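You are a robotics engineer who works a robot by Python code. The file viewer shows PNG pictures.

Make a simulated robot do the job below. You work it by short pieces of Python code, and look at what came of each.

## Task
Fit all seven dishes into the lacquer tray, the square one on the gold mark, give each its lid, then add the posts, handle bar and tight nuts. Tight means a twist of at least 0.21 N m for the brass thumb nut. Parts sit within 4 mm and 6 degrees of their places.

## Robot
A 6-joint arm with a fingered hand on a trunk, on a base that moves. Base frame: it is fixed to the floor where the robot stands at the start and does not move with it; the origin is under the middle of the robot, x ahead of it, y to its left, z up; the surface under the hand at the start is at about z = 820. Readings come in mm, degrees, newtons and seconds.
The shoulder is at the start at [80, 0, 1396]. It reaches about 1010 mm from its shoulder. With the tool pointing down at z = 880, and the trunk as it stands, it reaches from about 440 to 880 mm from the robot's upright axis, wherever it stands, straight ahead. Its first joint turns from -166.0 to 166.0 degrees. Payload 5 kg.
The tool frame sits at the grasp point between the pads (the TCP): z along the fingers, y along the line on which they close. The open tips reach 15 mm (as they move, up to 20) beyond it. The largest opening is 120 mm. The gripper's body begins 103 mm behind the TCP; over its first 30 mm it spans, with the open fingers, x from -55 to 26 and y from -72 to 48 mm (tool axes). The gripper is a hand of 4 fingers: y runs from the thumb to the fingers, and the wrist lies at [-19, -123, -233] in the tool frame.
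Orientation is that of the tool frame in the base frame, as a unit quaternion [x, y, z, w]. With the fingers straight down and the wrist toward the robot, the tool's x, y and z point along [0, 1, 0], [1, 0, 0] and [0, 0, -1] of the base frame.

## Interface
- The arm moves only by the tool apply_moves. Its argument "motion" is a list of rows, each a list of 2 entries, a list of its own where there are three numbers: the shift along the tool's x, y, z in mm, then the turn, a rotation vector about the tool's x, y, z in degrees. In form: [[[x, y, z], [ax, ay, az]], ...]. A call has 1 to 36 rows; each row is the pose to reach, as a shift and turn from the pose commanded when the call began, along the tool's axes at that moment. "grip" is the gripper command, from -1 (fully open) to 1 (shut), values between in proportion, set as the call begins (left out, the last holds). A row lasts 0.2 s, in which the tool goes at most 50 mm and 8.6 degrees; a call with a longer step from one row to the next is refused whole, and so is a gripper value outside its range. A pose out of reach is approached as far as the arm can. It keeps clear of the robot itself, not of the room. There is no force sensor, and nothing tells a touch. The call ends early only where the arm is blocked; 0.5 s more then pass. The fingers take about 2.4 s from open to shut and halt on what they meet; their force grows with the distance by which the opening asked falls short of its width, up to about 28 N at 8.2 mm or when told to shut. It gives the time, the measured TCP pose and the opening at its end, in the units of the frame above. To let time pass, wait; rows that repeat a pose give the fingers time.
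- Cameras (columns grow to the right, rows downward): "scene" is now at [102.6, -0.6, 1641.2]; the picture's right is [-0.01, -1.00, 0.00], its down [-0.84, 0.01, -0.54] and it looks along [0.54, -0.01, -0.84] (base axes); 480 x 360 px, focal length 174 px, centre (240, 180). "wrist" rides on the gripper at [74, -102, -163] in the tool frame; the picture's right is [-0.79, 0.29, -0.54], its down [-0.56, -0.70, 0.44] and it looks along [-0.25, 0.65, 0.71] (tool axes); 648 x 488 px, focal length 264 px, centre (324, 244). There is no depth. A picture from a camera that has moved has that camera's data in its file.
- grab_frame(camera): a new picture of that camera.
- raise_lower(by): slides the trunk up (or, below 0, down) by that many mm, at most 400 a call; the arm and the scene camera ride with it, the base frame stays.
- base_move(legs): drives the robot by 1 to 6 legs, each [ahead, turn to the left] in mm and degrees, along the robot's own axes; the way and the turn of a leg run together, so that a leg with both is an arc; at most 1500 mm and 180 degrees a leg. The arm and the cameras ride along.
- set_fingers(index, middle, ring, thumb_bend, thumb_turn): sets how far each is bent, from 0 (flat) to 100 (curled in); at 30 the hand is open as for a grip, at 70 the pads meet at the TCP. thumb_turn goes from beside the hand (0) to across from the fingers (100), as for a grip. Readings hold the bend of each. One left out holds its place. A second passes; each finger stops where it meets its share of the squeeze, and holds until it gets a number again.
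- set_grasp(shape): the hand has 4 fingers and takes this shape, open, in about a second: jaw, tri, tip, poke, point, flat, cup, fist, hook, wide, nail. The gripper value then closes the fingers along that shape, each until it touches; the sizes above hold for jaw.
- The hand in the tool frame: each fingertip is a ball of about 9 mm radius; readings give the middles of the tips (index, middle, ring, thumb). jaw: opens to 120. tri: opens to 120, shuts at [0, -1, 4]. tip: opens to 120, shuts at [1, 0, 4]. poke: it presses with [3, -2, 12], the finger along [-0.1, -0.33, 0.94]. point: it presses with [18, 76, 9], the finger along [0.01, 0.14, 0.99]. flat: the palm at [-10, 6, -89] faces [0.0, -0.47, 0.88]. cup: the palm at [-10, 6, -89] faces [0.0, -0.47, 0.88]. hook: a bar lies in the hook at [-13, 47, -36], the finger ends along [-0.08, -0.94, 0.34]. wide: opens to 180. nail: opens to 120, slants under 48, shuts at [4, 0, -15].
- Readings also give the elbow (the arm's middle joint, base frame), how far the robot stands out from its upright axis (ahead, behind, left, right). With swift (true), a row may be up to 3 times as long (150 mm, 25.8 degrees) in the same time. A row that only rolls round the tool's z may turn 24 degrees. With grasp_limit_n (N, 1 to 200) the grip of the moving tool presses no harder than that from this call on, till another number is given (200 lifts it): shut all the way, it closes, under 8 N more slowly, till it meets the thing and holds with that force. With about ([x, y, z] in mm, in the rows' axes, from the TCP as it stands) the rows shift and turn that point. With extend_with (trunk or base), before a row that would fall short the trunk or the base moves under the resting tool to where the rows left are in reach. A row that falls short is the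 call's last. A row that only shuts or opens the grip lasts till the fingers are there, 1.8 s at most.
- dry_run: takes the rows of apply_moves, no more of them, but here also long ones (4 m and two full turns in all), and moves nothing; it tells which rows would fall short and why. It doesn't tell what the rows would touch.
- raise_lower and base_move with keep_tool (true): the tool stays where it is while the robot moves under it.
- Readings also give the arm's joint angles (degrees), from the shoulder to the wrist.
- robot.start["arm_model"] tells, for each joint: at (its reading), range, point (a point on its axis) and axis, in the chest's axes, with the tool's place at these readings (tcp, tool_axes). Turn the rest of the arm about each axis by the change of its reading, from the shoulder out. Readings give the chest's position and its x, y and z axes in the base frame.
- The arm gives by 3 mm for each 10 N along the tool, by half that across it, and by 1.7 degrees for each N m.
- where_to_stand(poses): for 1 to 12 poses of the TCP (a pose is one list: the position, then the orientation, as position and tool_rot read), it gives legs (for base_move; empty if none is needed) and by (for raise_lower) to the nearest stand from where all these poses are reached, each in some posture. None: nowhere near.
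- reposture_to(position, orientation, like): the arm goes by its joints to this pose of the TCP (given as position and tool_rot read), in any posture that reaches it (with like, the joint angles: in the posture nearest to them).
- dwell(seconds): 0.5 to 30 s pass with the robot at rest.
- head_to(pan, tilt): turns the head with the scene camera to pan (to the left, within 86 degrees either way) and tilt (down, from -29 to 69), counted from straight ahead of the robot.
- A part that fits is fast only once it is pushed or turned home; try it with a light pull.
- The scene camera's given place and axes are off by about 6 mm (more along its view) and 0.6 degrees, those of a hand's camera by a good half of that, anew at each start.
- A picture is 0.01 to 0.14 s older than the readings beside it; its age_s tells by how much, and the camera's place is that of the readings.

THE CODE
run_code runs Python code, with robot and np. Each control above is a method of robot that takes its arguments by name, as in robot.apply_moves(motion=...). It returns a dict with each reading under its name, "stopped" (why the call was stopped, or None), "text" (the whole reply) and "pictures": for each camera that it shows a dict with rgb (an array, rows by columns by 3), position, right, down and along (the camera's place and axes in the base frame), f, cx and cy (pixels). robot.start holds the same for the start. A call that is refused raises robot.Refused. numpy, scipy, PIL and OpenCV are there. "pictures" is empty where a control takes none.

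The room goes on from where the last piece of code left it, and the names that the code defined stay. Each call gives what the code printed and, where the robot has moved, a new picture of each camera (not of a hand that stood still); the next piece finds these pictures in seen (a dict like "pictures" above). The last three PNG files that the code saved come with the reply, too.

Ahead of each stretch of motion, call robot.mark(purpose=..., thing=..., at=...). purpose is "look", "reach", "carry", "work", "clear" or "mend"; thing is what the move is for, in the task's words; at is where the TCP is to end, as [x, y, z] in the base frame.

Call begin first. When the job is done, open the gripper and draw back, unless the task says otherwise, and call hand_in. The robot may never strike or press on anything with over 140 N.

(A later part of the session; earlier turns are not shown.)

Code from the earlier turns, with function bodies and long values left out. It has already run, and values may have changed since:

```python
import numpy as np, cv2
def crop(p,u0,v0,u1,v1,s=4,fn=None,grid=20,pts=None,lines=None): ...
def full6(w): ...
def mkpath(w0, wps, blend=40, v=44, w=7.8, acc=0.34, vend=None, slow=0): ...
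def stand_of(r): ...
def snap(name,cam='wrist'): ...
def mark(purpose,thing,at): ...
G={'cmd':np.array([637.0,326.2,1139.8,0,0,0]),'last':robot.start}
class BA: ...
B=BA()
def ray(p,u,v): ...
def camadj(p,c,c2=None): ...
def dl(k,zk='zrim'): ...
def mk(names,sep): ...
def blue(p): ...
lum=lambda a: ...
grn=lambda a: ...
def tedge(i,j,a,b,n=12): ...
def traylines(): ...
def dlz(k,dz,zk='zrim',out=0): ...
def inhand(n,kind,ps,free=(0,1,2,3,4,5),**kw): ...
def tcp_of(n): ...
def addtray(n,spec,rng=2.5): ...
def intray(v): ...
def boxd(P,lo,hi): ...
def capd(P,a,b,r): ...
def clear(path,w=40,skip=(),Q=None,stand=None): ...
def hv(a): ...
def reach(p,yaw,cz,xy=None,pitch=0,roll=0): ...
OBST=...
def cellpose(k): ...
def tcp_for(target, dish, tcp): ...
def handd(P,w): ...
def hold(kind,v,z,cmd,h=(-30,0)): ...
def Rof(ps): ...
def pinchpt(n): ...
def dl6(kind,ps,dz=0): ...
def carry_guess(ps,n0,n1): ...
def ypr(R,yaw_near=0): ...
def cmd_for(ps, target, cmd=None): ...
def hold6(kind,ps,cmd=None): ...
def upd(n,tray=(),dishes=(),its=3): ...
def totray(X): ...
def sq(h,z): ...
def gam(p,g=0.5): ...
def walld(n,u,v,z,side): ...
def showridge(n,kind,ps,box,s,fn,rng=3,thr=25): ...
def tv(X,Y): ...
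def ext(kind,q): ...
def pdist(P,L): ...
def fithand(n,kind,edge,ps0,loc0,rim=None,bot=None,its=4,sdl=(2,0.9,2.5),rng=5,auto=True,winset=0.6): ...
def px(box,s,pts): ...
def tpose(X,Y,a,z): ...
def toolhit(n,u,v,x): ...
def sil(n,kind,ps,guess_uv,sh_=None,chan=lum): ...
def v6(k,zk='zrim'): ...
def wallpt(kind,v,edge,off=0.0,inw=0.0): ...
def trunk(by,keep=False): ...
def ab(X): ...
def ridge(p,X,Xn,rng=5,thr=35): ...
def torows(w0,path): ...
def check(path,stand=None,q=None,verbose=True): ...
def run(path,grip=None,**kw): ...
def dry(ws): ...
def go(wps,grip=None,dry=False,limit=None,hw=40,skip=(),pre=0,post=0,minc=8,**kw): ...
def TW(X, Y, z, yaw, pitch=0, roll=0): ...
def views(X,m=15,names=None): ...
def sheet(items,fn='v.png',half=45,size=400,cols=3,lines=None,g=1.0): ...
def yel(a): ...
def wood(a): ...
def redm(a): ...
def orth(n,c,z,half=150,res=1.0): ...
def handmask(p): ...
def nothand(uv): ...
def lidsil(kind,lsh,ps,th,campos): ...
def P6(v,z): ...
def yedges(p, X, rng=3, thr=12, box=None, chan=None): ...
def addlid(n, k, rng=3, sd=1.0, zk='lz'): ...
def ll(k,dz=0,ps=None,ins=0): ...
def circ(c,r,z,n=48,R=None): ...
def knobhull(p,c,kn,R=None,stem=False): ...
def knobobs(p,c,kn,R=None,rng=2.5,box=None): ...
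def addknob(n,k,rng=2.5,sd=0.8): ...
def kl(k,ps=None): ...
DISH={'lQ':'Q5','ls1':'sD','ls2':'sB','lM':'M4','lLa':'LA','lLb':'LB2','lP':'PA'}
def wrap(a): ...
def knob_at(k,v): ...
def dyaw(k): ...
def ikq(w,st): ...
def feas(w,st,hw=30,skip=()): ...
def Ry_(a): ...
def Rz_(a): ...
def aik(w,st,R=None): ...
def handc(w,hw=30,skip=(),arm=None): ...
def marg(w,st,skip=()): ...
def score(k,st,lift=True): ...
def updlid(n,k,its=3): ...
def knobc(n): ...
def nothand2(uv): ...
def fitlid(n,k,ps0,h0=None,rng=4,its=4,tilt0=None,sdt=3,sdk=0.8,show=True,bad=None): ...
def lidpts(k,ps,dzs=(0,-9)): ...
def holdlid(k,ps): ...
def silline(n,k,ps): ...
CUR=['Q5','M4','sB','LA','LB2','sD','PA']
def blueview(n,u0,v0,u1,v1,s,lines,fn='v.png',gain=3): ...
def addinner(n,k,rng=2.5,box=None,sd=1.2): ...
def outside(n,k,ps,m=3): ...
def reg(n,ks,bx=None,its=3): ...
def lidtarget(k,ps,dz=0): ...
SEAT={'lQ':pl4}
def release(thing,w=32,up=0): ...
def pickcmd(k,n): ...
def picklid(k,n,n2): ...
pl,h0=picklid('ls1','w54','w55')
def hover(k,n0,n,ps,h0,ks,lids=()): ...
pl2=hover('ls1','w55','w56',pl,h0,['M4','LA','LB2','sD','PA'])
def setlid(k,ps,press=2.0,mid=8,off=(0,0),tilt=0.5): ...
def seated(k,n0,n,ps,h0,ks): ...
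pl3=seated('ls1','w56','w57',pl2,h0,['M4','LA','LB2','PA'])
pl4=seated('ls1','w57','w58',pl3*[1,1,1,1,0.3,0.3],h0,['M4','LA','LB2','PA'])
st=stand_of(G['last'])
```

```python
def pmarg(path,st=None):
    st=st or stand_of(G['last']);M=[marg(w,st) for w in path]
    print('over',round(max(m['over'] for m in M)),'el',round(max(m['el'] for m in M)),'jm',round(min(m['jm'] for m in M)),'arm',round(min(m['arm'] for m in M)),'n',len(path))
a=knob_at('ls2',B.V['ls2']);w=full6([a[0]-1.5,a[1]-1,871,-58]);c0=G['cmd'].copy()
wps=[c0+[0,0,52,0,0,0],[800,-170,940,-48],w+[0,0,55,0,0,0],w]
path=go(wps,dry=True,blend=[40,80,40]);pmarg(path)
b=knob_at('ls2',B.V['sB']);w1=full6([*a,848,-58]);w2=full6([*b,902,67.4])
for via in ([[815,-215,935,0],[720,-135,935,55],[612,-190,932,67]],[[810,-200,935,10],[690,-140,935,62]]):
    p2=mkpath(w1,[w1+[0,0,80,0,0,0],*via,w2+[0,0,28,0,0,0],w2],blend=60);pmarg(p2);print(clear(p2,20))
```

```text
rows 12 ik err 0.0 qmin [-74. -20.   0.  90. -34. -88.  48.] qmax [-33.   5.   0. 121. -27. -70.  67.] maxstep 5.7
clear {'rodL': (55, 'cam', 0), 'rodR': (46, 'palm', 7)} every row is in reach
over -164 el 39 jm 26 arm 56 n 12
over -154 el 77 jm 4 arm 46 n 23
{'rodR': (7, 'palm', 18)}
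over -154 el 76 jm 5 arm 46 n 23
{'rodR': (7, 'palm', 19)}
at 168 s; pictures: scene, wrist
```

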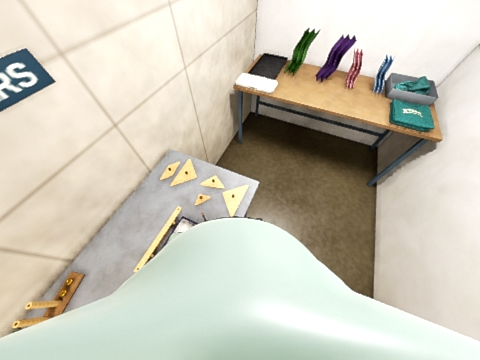

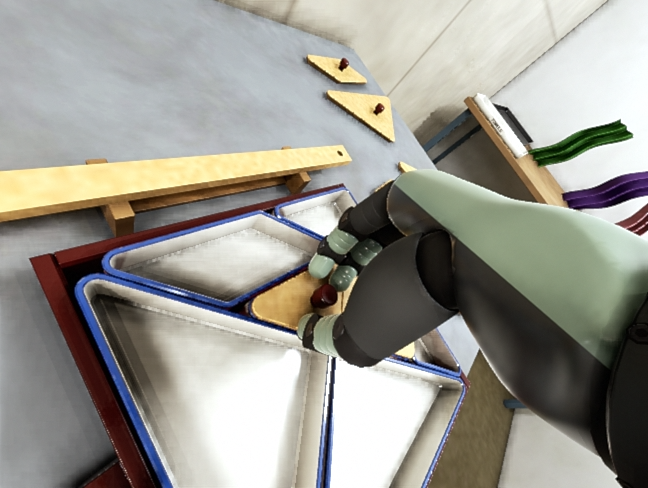

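```python
from scipy.optimize import minimize
def dense(W,n=7):
    W=np.array(W);return np.concatenate([W[i]+(W[i+1]-W[i])*np.linspace(0,1,n,endpoint=False)[:,None] for i in range(len(W)-1)]+[W[-1:]])
def pscore(W,st,held=0):
    s=[]
    for w in dense(W):
        m=marg(w,st);c=handc(w,20)
        if held: c=min(c,min(np.hypot(w[0]-o[0],w[1]-o[1])-held for k,o in OBST.items() if w[2]-30<o[3]) if w[2]<1025 else 99)
        s.append([(c-8)/15,(93-m['el'])/20,(m['jm']-1)/8,(m['arm']-10)/25,(-m['over']-5)/20])
    return np.array(s)
for cz in (1516,1558):
  for y0 in (-62,-56):
    s_=(*st[:3],cz);w1=full6([*a,928,y0]);w2=full6([*b,915,y0+125.4])
    for nm,x0 in (('far',[810,-200,10,680,-130,55,595,-170,65]),('near',[740,-400,-10,620,-370,35,570,-290,55])):
        mk=lambda x:[w1]+[full6([x[3*i],x[3*i+1],928,x[3*i+2]]) for i in range(3)]+[w2]
        def cost(x):
            W=mk(x);S=pscore(W,s_,60)[:-1];return np.log(np.exp(-4*S).sum())/4+0.0005*np.linalg.norm(np.diff(np.array(W)[:,:2],axis=0),axis=1).sum()
        f=minimize(cost,x0,method='Powell',options=dict(maxfev=350,xtol=1,ftol=1e-3))
        print(cz,y0,nm,f.x.round(0),pscore(mk(f.x),s_,60).min(0).round(2))
```

```text
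1516 -62 far [ 820. -289.   44.  765.  -51.   42.  740.   72.   92.] [0.91 0.5  0.76 3.56 7.82]
1516 -62 near [ 774. -324.   58.  702. -387.   12.  563. -343.   39.] [0.3  0.48 0.69 3.56 7.4 ]
1516 -56 far [ 808. -268.   13.  757. -113.   66.  710.   12.   70.] [0.87 0.87 0.37 3.56 9.93]
1516 -56 near [ 801. -333.   41.  794. -343.   19.  541. -423.   11.] [0.6  0.82 0.37 3.56 7.79]
1558 -62 far [ 798. -252.   23.  713. -121.   49.  659.  -64.   99.] [0.81 0.39 1.3  3.56 8.23]
1558 -62 near [ 818. -340.   34.  728. -359.   -0.  557. -345.   49.] [0.53 0.39 0.71 3.56 6.32]
1558 -56 far [ 792. -246.   19.  700.  -88.   62.  615. -146.   84.] [0.98 0.94 1.07 3.56 8.53]
1558 -56 near [ 805. -343.   18.  717. -370.    9.  551. -356.   41.] [0.64 0.9  1.   3.56 7.91]
at 168 s; pictures: none, as the robot has not moved
```

```python
print(G['last']['trunk travel left (down, up)'])
trunk(42)
c0=G['cmd'].copy();w=full6([a[0]-1.5,a[1]-1,871,-57])
mark('reach','small lid',[*a,848])
wps=[[800,-165,940,-48],w+[0,0,55,0,0,0],w]
go(wps,blend=[80,40])
snap('w59');B.cam('w59');updlid('w59','ls2')
crop(B.cam('w59'),200,230,420,450,4,'v.png',lines=[ll('ls2')]+kl('ls2'))
print(pickcmd('ls2','w59'))
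```

```text
[-794.0, 46.0]
t 168.6 pos [ 649.3 -100.1  925.8] err [1.1 1.  1.3] roterr [-0.03  0.13  0.02] w 32.5 q [-74.2, -19.0, 0.0, 115.3, -33.8, -82.0, 67.8] chest [271.0, -108.3, 1558.4] stopped None
rows 12 ik err 0.0 qmin [-72. -18.   0.  82. -33. -81.  50.] qmax [-33.   6.   0. 115. -28. -63.  67.] maxstep 5.5
clear {'rodR': (47, 'palm', 7)} every row is in reach
t 171.3 pos [ 822.6 -336.1  872.9] err [1.4 2.5 1.9] roterr [-0.03  0.11 -0.37] w 32.4 q [-33.1, 5.9, 0.0, 82.2, -29.1, -63.9, 53.8] chest [270.7, -109.7, 1557.6] stopped None
{'w59:ls2': (14, 0.07)}
ls2 [ 817.5 -336.5  -12.8] lz [829.6   5. ] noise [ 0.05  0.   -0.03 -0.    0.01 -0.  ] tcp [ 822.8 -336.3  873.7] cmd [ 821.2 -338.6  871.   -57.     0.     0. ]
[ 819.70176621 -337.80934756  845.65394517  -57.            0.
    0.        ]
at 171 s; pictures: scene, wrist, v.png
```

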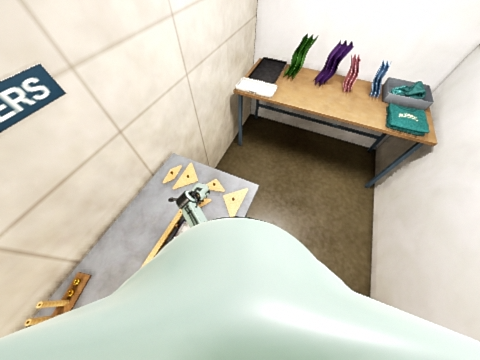

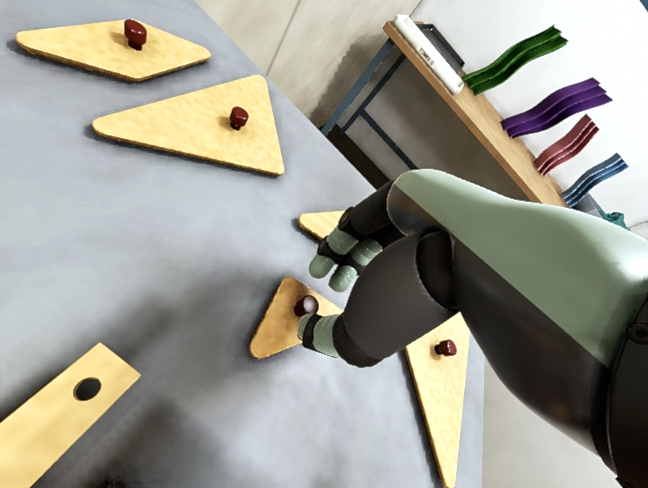

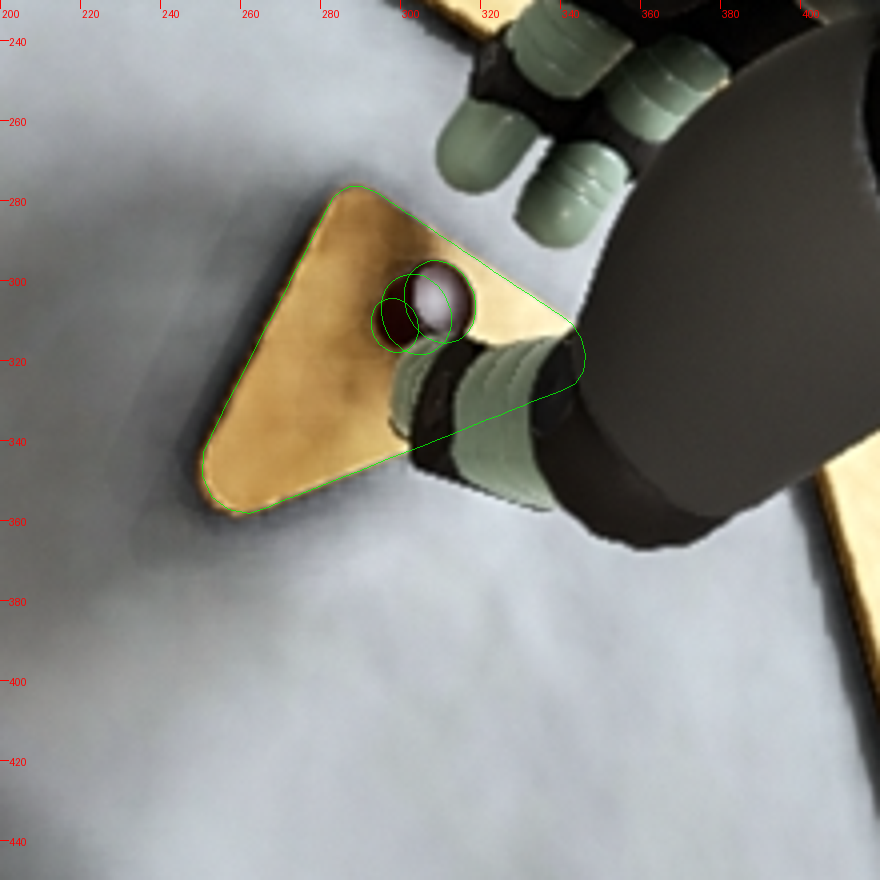

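```python
for it in range(3):
    for k in ['lLa','lLb','lP']: addlid('w59',k,rng=[4,2.5,2][it]);addknob('w59',k,rng=[4,2.5,2][it])
    B.solve(2)
B.rms('w59:');B.show('lLa','lLb','lP','lM')
pl,h0=picklid('ls2','w59','w60')
crop(B.cam('w60'),220,230,400,380,5,'v.png',lines=[silline('w60','ls2',pl)])
c0=G['cmd'].copy();c=cmd_for(pl,lidtarget('ls2',pl,14));c[4:]=0;print(c)
wps=[c0+[0,0,82,0,0,0],[792,-240,930,15],[700,-100,932,60],[605,-146,932,76],c+[0,0,22,0,0,0],c]
path=go(wps,dry=True,blend=[40,70,70,60,20]);pmarg(path);print(path.round(0))
```

```text
{'w59:ls2': (14, 0.16), 'w59:lLa': (19, 0.12), 'w59:klLa': (23, 0.23), 'w59:lLb': (57, 0.13), 'w59:klLb': (23, 0.23), 'w59:lP': (59, 0.16), 'w59:klP': (23, 0.16)}
lLa [688.69, -482.3, 19.89] +- [0.6, 1.0, 0.2]
lLb [1039.43, -374.31, -156.39] +- [0.72, 0.7, 0.14]
lP [1128.55, -317.93, 29.21] +- [0.87, 0.67, 0.26]
lM [858.21, -458.15, -54.69] +- [0.57, 0.73, 0.43]
rows 2 ik err 0.0 qmin [-33.   6.   0.  77. -30. -61.  55.] qmax [-33.   6.   0.  79. -30. -59.  56.] maxstep 2.3
clear {'rodR': (38, 'fore', 1)} every row is in reach
t 172.1 pos [ 819.5 -336.3  848.4] err [-0.1  1.8  2.3] roterr [-0.03  0.11 -0.37] w 32.4 q [-33.1, 6.2, 0.0, 77.5, -30.2, -60.1, 56.1] chest [270.6, -109.8, 1557.6] stopped None
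t 174.2 pos [ 819.6 -336.3  848.6] err [-0.   1.8  2.5] roterr [-0.03  0.11 -0.37] w 9.7 q [-33.1, 6.2, 0.0, 77.6, -30.2, -60.1, 56.1] chest [270.7, -109.7, 1557.6] stopped None
[[12.2, 11.0, 4.4], [-10.4, 10.8, 4.1], [-33.1, -7.1, -72.4], [-0.2, -14.8, 3.2]]
lid [815.1, -335.7, 829.6, -12.9, -0.0, 0.1] sd [0.2, 0.4, 0.6, 0.5, 0.7, 0.7] n 40 rms 0.16 knob loc [ 0.5  1.3 15.5] tilt(fwd-down,roll) [ 0.  -0.1] tray [278.6 101.5 -34.5]
[ 596.65215931 -232.6721266   898.55084853   68.46039395    0.
    0.        ]
rows 24 ik err 0.0 qmin [ -33.  -13.    0.   79.  -30. -105. -101.] qmax [ -6.   6.   0. 111.  37. -61.  55.] maxstep 9.8
clear {'rodR': (23, 'palm', 23)} every row is in reach
over -125 el 85 jm 10 arm 49 n 24
[[ 820. -338.  857.  -57.    0.    0.]
 [ 820. -338.  882.  -57.    0.    0.]
 [ 819. -335.  920.  -55.    0.    0.]
 [ 816. -325.  928.  -47.    0.    0.]
 [ 813. -314.  929.  -40.    0.    0.]
 [ 810. -304.  929.  -32.    0.    0.]
 [ 807. -294.  929.  -24.    0.    0.]
 [ 804. -283.  929.  -17.    0.    0.]
 [ 801. -273.  929.   -9.    0.    0.]
 [ 798. -262.  930.   -1.    0.    0.]
 [ 795. -252.  930.    6.    0.    0.]
 [ 789. -238.  930.   14.    0.    0.]
 [ 778. -219.  930.   21.    0.    0.]
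 [ 763. -196.  931.   29.    0.    0.]
 [ 748. -172.  931.   37.    0.    0.]
 [ 732. -149.  931.   44.    0.    0.]
 [ 716. -126.  932.   52.    0.    0.]
 [ 693. -114.  932.   60.    0.    0.]
 [ 657. -121.  932.   67.    0.    0.]
 [ 621. -144.  931.   73.    0.    0.]
 [ 602. -181.  927.   73.    0.    0.]
 [ 598. -218.  922.   70.    0.    0.]
 [ 597. -233.  907.   68.    0.    0.]
 [ 597. -233.  899.   68.    0.    0.]]
at 174 s; pictures: scene, wrist, v.png
```

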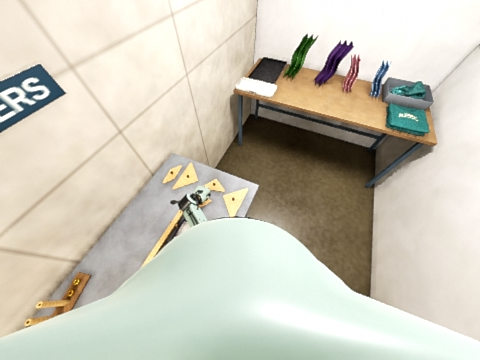

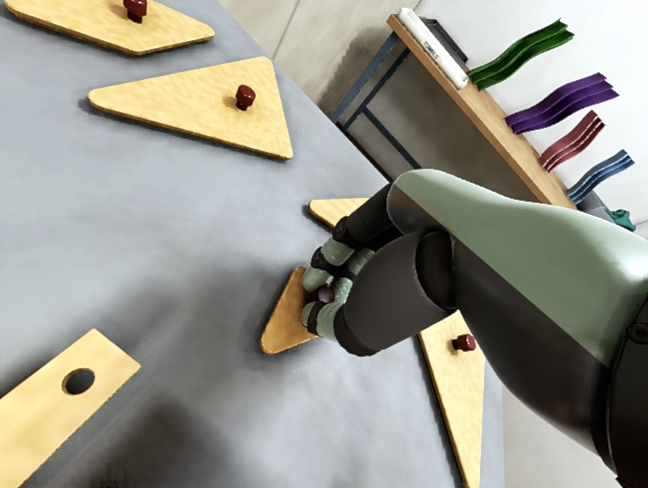

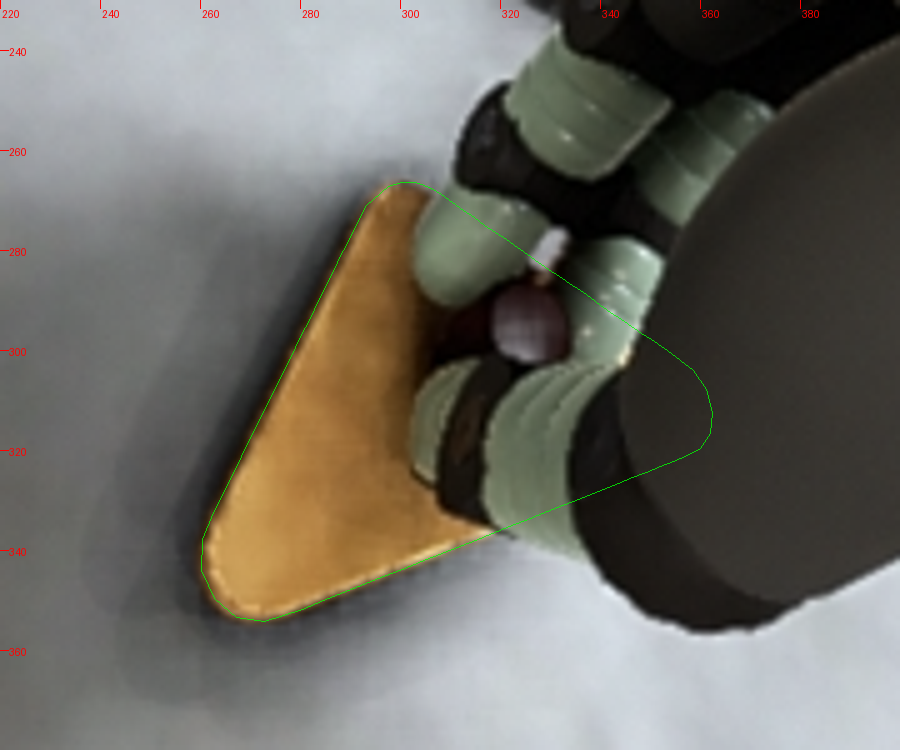

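```python
mark('carry','small lid',[596,-233,886])
go(wps,blend=[40,70,70,60,20])
pl2=hover('ls2','w60','w61',pl,h0,['LA','LB2','PA','sB'])
```

```text
rows 24 ik err 0.0 qmin [ -33.  -13.    0.   79.  -30. -105. -101.] qmax [ -6.   6.   0. 111.  37. -61.  55.] maxstep 9.8
clear {'rodR': (23, 'palm', 23)} every row is in reach
t 179.5 pos [ 596.9 -230.9  899.2] err [0.2 1.8 0.6] roterr [-0.25 -0.07 -0.25] w 9.6 q [-6.0, -10.6, 0.0, 104.2, 36.2, -102.4, -101.1] chest [270.5, -109.6, 1557.6] stopped None
{'w61:LA': (39, 0.15), 'w61:LB2': (27, 0.22), 'w61:PA': (10, 0.13), 'w61:sB': (7, 0.16)}
noise [ 0.47 -0.57 -0.01  0.17  0.05 -0.02] tcp [ 598.2 -230.   899.6] err [1.6 2.7 1.1]
lid [598.9, -235.3, 880.9, 109.7, -2.6, 0.2] sd [0.4, 0.5, 0.7, 0.7, 2.7, 2.1] n 39 rms 0.4 knob loc [ 0.2 -0.4 15.5] tilt(fwd-down,roll) [ 2.5 -0.8] tray [105.4 -62.4  88. ]
target [ 597.2 -237.9  868.1  112.6] off [ 1.7  2.6 12.8 -2.9]
at 179 s; pictures: scene, wrist, v.png
```

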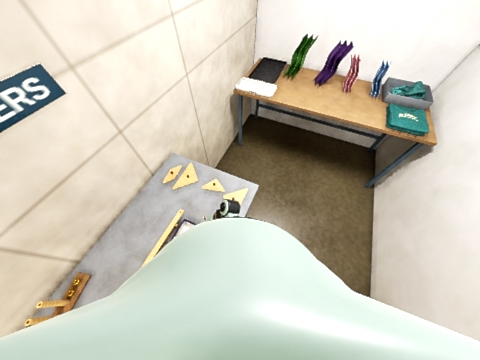

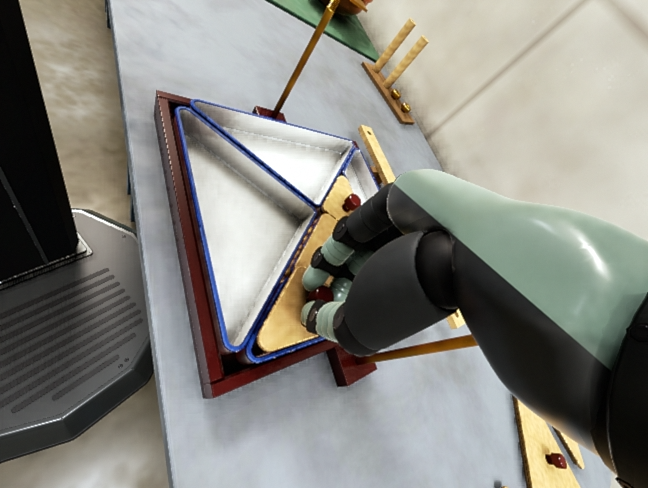

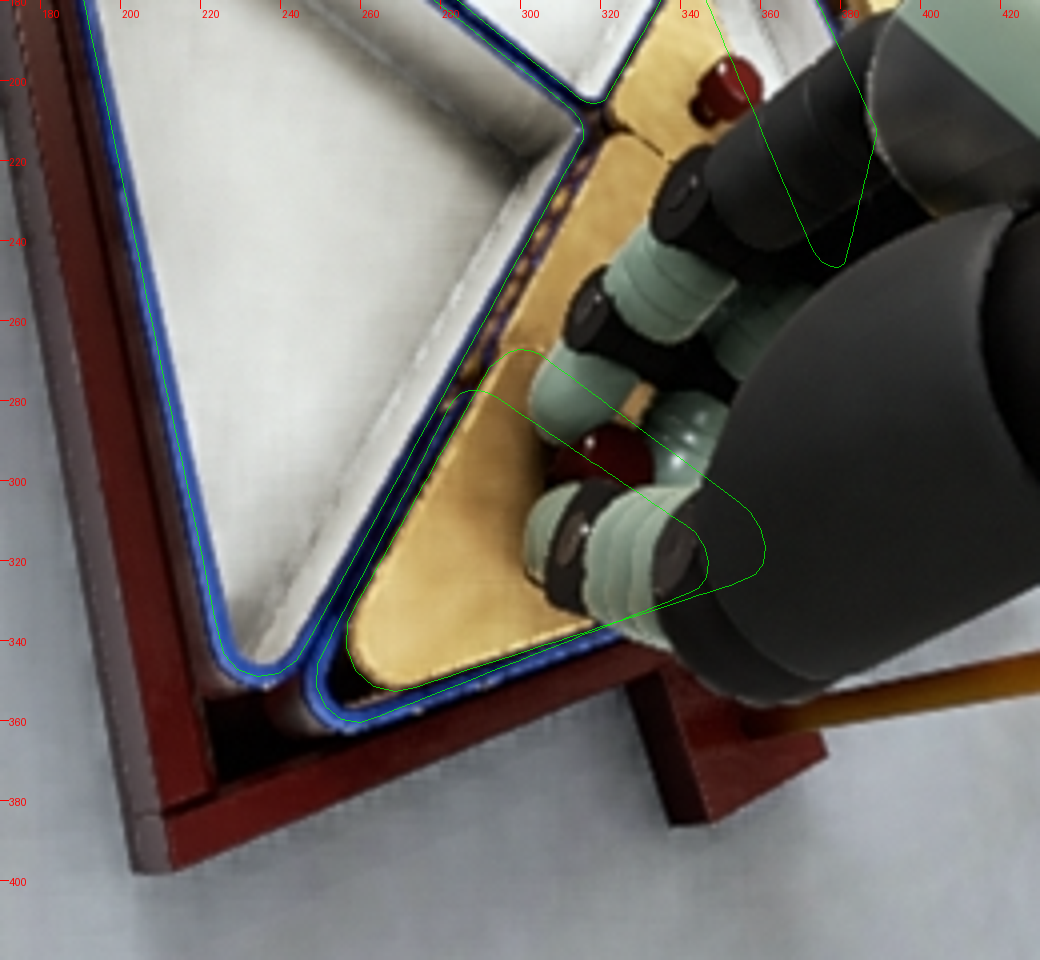

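```python
p=dict(B.cam('w61'));p['rgb']=(255*(p['rgb']/255.)**0.6).astype(np.uint8)
o=G['lidobs']
crop(p,235,255,345,370,9,'v.png',grid=10,lines=[silline('w61','ls2',pl2),dl('sB','ztr')],pts=None)
print(o[1].round(1).tolist())
for k in CUR: print(k,intray(B.V[k]).round(1))
```

```text
[[292.7, 272.3], [291.3, 274.3], [290.1, 276.3], [289.0, 278.5], [287.8, 280.6], [286.5, 282.7], [285.1, 284.8], [283.5, 286.9], [282.3, 289.2], [281.1, 291.5], [279.6, 293.8], [278.5, 296.3], [277.2, 298.8], [275.7, 301.1], [274.4, 303.7], [273.0, 306.3], [271.6, 308.9], [269.9, 311.4], [268.4, 314.1], [267.0, 316.9], [265.3, 319.6], [263.6, 322.4], [262.3, 325.4], [260.5, 328.2], [259.0, 331.3], [257.0, 335.7], [259.5, 347.3], [263.7, 350.9], [268.9, 354.7], [274.0, 352.2], [278.2, 350.7], [282.4, 349.3], [286.6, 347.9], [290.5, 346.4], [294.5, 345.2], [298.4, 344.1], [302.1, 342.7], [305.7, 341.4], [309.3, 340.1]]
Q5 [ 66.7   0.2 -46.1]
M4 [ 87.   86.6 -44.7]
sB [107.2 -64.9  91. ]
LA [  0.8 -87.1   0.1]
LB2 [-87.1   1.1 -90.3]
sD [  0.3  41.5 179.5]
PA [-30.5  96.4   0.3]
at 179 s; pictures: v.png
```

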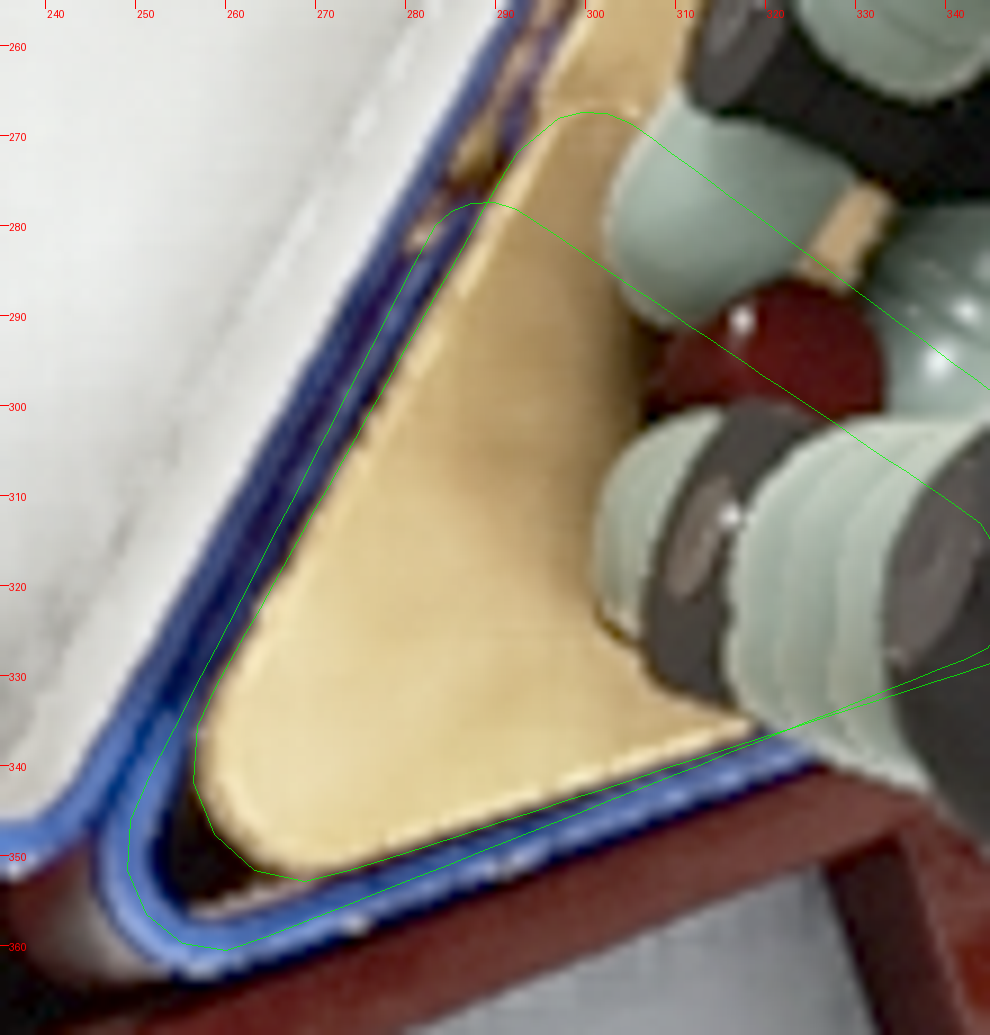

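```python
setlid('ls2',pl2,tilt=0.4)
pl3=seated('ls2','w61','w62',pl2,h0,['LA','LB2','PA'])
```

```text
rows 3 ik err 0.0 qmin [  -5.   -9.    0.  100.   36. -104. -106.] qmax [  -5.   -9.    0.  101.   37. -103. -105.] maxstep 0.9
every row is in reach {'rodR': (23, 'palm', 2)} [ 5.948e+02 -2.357e+02  8.838e+02  7.140e+01  1.000e+00  3.000e-01]
t 180.3 pos [ 597.6 -234.6  889.6] err [2.8 1.1 5.8] roterr [-0.38 -0.09 -0.05] w 9.6 q [-5.7, -8.9, 0.0, 100.6, 36.2, -103.4, -104.7] chest [269.5, -109.1, 1558.8] stopped None
{'w62:LA': (59, 0.2), 'w62:LB2': (31, 0.23), 'w62:PA': (20, 0.14)}
noise [-0.1   0.28  0.44 -0.09 -0.05 -0.11] tcp [ 598.  -233.6  890.3] err [3.2 2.1 6.5]
lid [599.7, -237.6, 871.8, 111.1, 2.8, -1.0] sd [0.4, 0.5, 0.6, 0.7, 2.5, 2.5] n 40 rms 0.22 knob loc [-0.1  0.5 15.4] tilt(fwd-down,roll) [-3. -0.] tray [107.9 -62.5  89.4]
target [ 597.2 -237.9  868.1  112.6] off [ 2.5  0.3  3.7 -1.5]
at 180 s; pictures: scene, wrist, v.png
```

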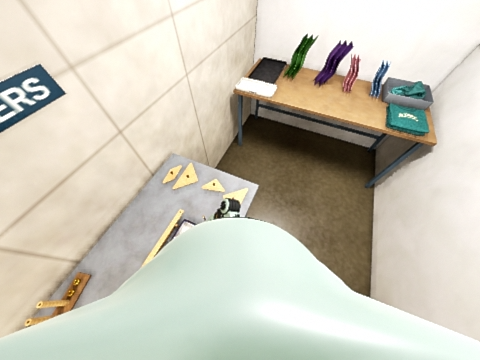

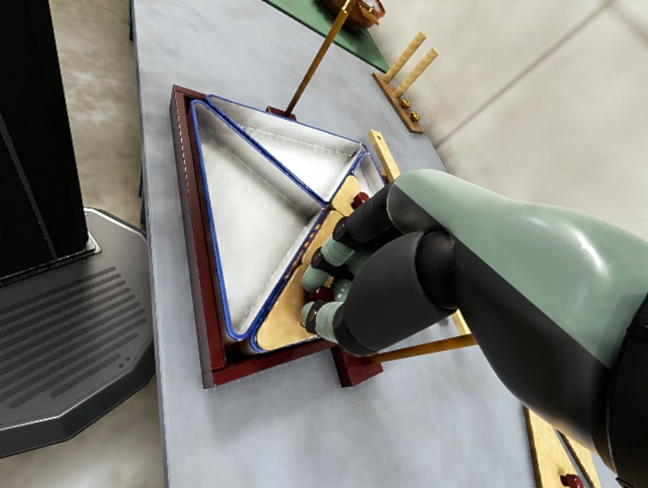

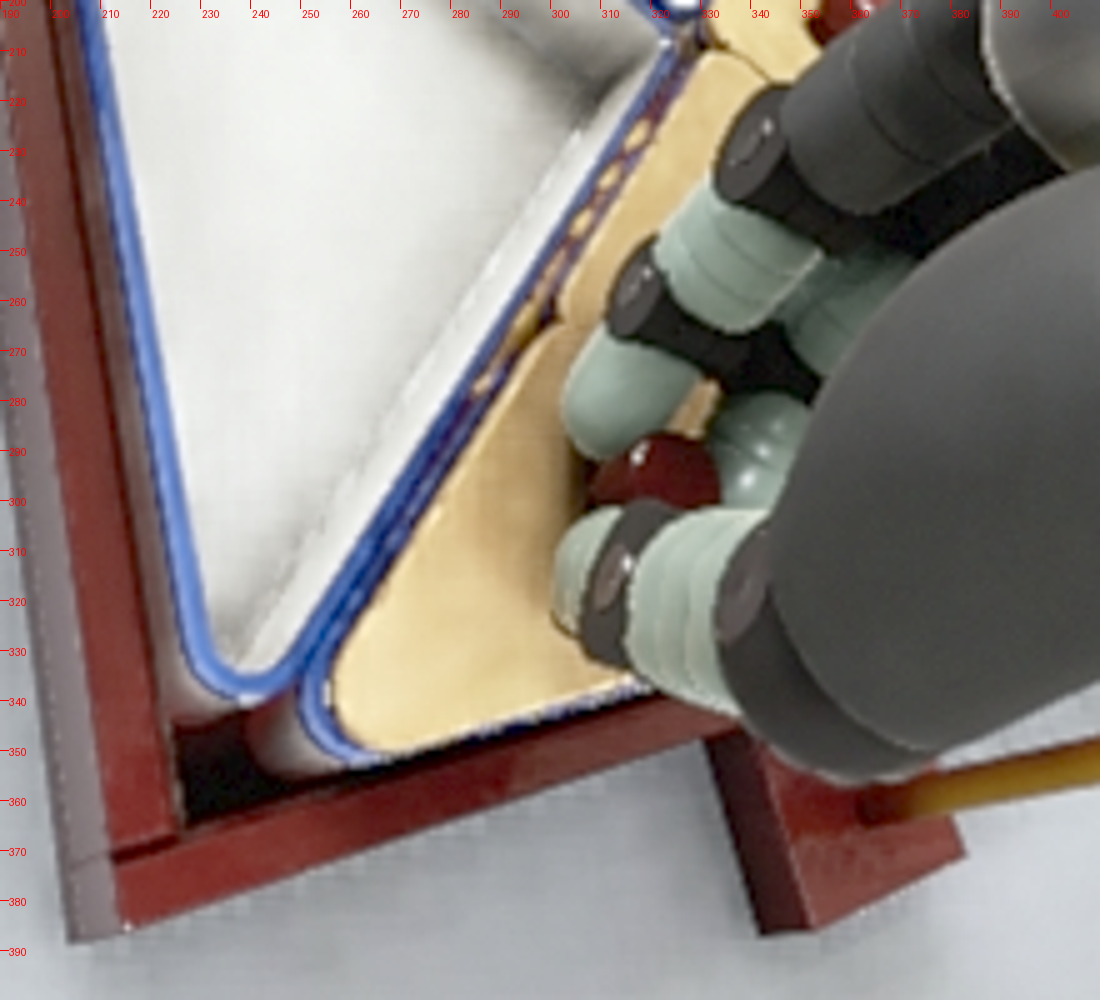

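```python
mark('work','small lid',[595,-234,886])
c=G['cmd'].copy()
run(np.array([c+[-1.5,0,5.5,0.6,0,0],c+[-2.6,0,4.5,1.0,0,0],c+[-2.6,0,0,1.0,0,0]]))
pl4=seated('ls2','w62','w63',pl3*[1,1,1,1,0.3,0.3],h0,['LA','LB2','PA'])
```

```text
t 181.1 pos [ 593.9 -235.1  889.5] err [1.7 0.6 5.7] roterr [-0.17 -0.25 -0.12] w 9.1 q [-5.4, -9.1, 0.0, 100.7, 36.2, -103.9, -105.6] chest [270.0, -109.3, 1557.5] stopped None
{'w63:LA': (52, 0.2), 'w63:LB2': (27, 0.19), 'w63:PA': (13, 0.1)}
noise [ 0.21 -0.2   0.56 -0.02  0.04 -0.01] tcp [ 595.5 -233.1  890.4] err [3.2 2.6 6.6]
lid [597.1, -236.8, 871.6, 112.0, 2.6, -0.2] sd [0.4, 0.5, 0.7, 0.8, 2.1, 2.2] n 40 rms 0.62 knob loc [-0.3  0.9 15.3] tilt(fwd-down,roll) [-2.5  0.6] tray [106.1 -64.6  90.3]
target [ 597.2 -238.   868.1  112.6] off [-0.   1.2  3.5 -0.6]
at 181 s; pictures: scene, wrist, v.png
```

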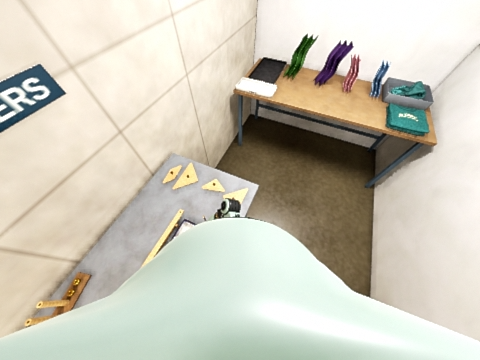

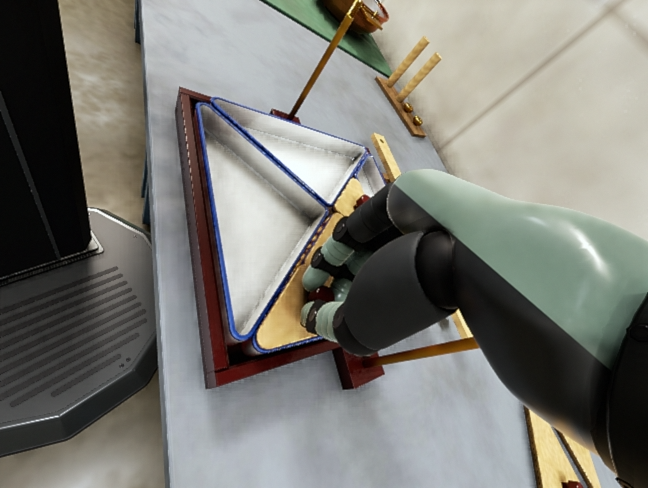

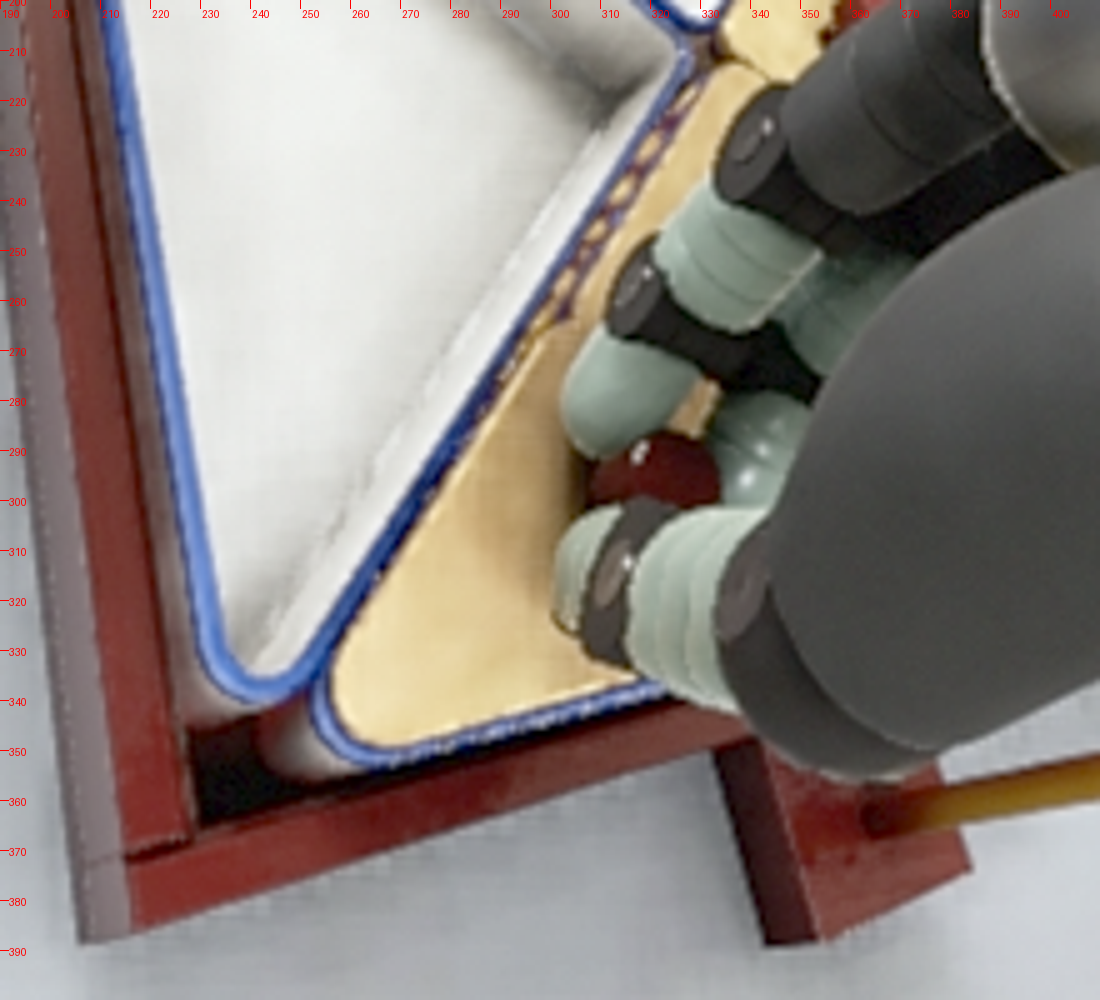

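```python
c=G['cmd'].copy()
run(np.array([c+[0,-1.2,4.5,0.3,0,0],c+[0,-2.4,3.5,0.5,0,0],c+[0,-2.4,0,0.5,0,0]]))
pl5=seated('ls2','w63','w64',pl4*[1,1,1,1,0.3,0.3],h0,['LA','LB2','PA'])
```

```text
t 182.0 pos [ 592.9 -236.7  886.4] err [0.7 1.4 2.6] roterr [-0.29 -0.24 -0.15] w 9.2 q [-5.0, -9.0, 0.0, 100.2, 36.0, -104.1, -106.7] chest [271.6, -108.5, 1557.7] stopped None
{'w64:LA': (66, 0.21), 'w64:LB2': (52, 0.22), 'w64:PA': (25, 0.25)}
noise [ 0.48 -0.3  -0.12  0.1   0.02 -0.1 ] tcp [ 593.6 -235.   886.9] err [1.4 3.1 3. ]
lid [596.2, -238.5, 868.0, 113.1, -0.5, 0.4] sd [0.4, 0.5, 0.7, 0.7, 2.1, 2.1] n 39 rms 0.28 knob loc [-0.1  1.  15.3] tilt(fwd-down,roll) [0.6 0.3] tray [107.4 -66.1  91.5]
target [ 597.2 -238.   868.1  112.6] off [-1.  -0.5 -0.1  0.5]
at 182 s; pictures: scene, wrist, v.png
```

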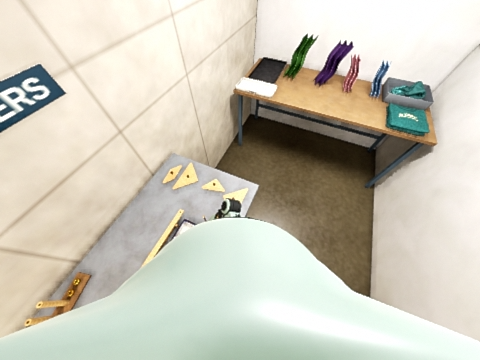

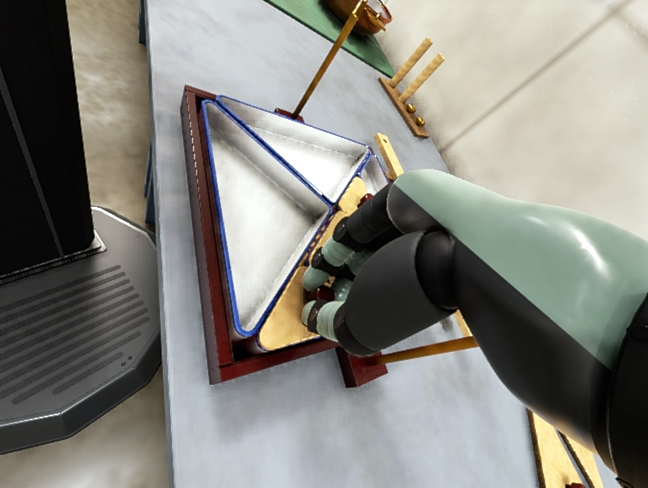

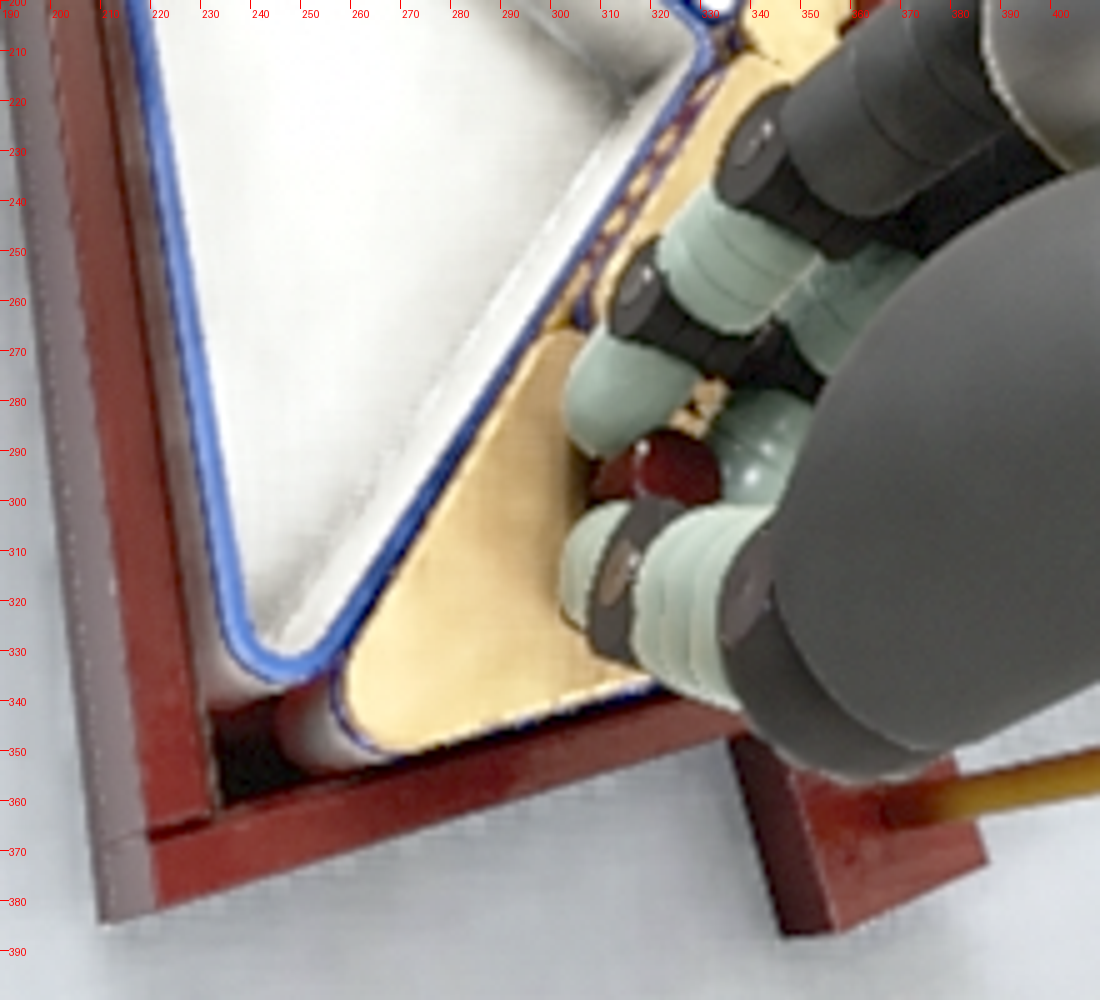

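```python
run(np.array([G['cmd']+[0.8,-1.4,1.0,0,0,0]]))
pl6=seated('ls2','w64','w65',pl5,h0,['LA','LB2','PA']);SEAT['ls2']=pl6
release('small lid',28)
st=stand_of(G['last'])
a=knob_at('lLa',B.V['lLa']);b=knob_at('lLa',B.V['LA']);d=dyaw('lLa')
for y in range(-60,91,15):
    w1=full6([*a,848,y]);w2=full6([*b,900,y+d]);m1=marg(w1,st);m2=marg(w2,st)
    print('   ',y,round(y+d),[(round(m['over']),round(m['el']),round(m['jm']),round(m['arm']),round(handc(w))) for m,w in((m1,w1),(m2,w2))])
w=full6([a[0]-1,a[1]-2,871,-33]);c0=G['cmd'].copy()
wps=[c0+[0,0,45,0,0,0],[560,-330,930,45],[640,-450,925,0],w+[0,0,50,0,0,0],w]
path=go(wps,dry=True,blend=[30,60,60,40]);pmarg(path);print(path.round(0))
```

```text
t 182.7 pos [ 593.9 -238.   887.1] err [0.9 1.5 2.3] roterr [-0.17 -0.25 -0.15] w 9.2 q [-5.0, -8.8, 0.0, 100.1, 36.0, -104.3, -106.6] chest [271.7, -108.5, 1557.7] stopped None
{'w65:LA': (63, 0.2), 'w65:LB2': (30, 0.23), 'w65:PA': (18, 0.23)}
noise [ 0.65 -0.46  0.15  0.13  0.06 -0.06] tcp [ 594.7 -236.2  887.5] err [1.7 3.3 2.7]
lid [597.4, -240.2, 868.8, 113.0, -1.2, 0.4] sd [0.4, 0.5, 0.7, 0.6, 1.8, 2.0] n 41 rms 0.19 knob loc [ 0.1  1.  15.3] tilt(fwd-down,roll) [1.3 0.1] tray [109.3 -65.6  91.4]
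target [ 597.2 -238.1  868.1  112.6] off [ 0.2 -2.1  0.7  0.4]
t 184.1 pos [ 594.1 -238.2  887.2] err [1.1 1.3 2.4] roterr [-0.27 -0.12 -0.04] w 29.2 q [-5.0, -8.8, 0.0, 100.1, 36.0, -104.3, -106.6] chest [271.6, -108.5, 1557.7] stopped None
    -60 -58 [(-151, 10, 61, 97, 56), (-290, 20, 21, 99, 58)]
    -45 -43 [(-153, 12, 60, 99, 52), (-302, 30, 28, 99, 66)]
    -30 -28 [(-147, 3, 62, 99, 71), (-310, 62, 26, 99, 86)]
    -15 -13 [(-136, -16, 59, 99, 99), (-315, 125, 25, 99, 99)]
    0 2 [(-119, -43, 51, 99, 99), (-316, 196, 25, 99, 97)]
    15 17 [(-98, -75, 43, 99, 99), (-312, 227, 26, 99, 98)]
    30 32 [(-76, -111, 36, 99, 99), (-304, 220, 27, 99, 99)]
    45 47 [(-53, -150, 30, 99, 99), (-294, 196, 30, 99, 99)]
    60 62 [(-31, -190, 25, 99, 99), (-281, 168, 25, 99, 99)]
    75 77 [(-12, -234, 24, 99, 99), (-266, 138, 16, 99, 94)]
    90 92 [(4, -290, 10, 99, 99), (-252, 109, 8, 99, 87)]
rows 18 ik err 0.0 qmin [  -4.  -10.    0.   90.    9. -109. -106.] qmax [ 17.  -1.   0. 108.  37. -53. -16.] maxstep 11.1
clear {'rodR': (21, 'palm', 2)} every row is in reach
over -167 el 69 jm 6 arm 99 n 18
[[ 593. -240.  896.   73.    1.    0.]
 [ 592. -241.  921.   72.    1.    0.]
 [ 584. -263.  930.   66.    1.    0.]
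 [ 575. -288.  930.   58.    0.    0.]
 [ 567. -313.  930.   50.    0.    0.]
 [ 568. -336.  930.   42.    0.    0.]
 [ 578. -357.  929.   35.    0.    0.]
 [ 592. -378.  928.   27.    0.    0.]
 [ 606. -398.  927.   19.    0.    0.]
 [ 619. -419.  926.   12.    0.    0.]
 [ 633. -438.  925.    4.    0.    0.]
 [ 646. -452.  925.   -4.    0.    0.]
 [ 660. -461.  924.  -11.    0.    0.]
 [ 673. -468.  923.  -19.    0.    0.]
 [ 687. -475.  922.  -27.    0.    0.]
 [ 697. -481.  904.  -33.    0.    0.]
 [ 698. -481.  880.  -33.    0.    0.]
 [ 698. -481.  871.  -33.    0.    0.]]
at 184 s; pictures: scene, wrist, v.png
```

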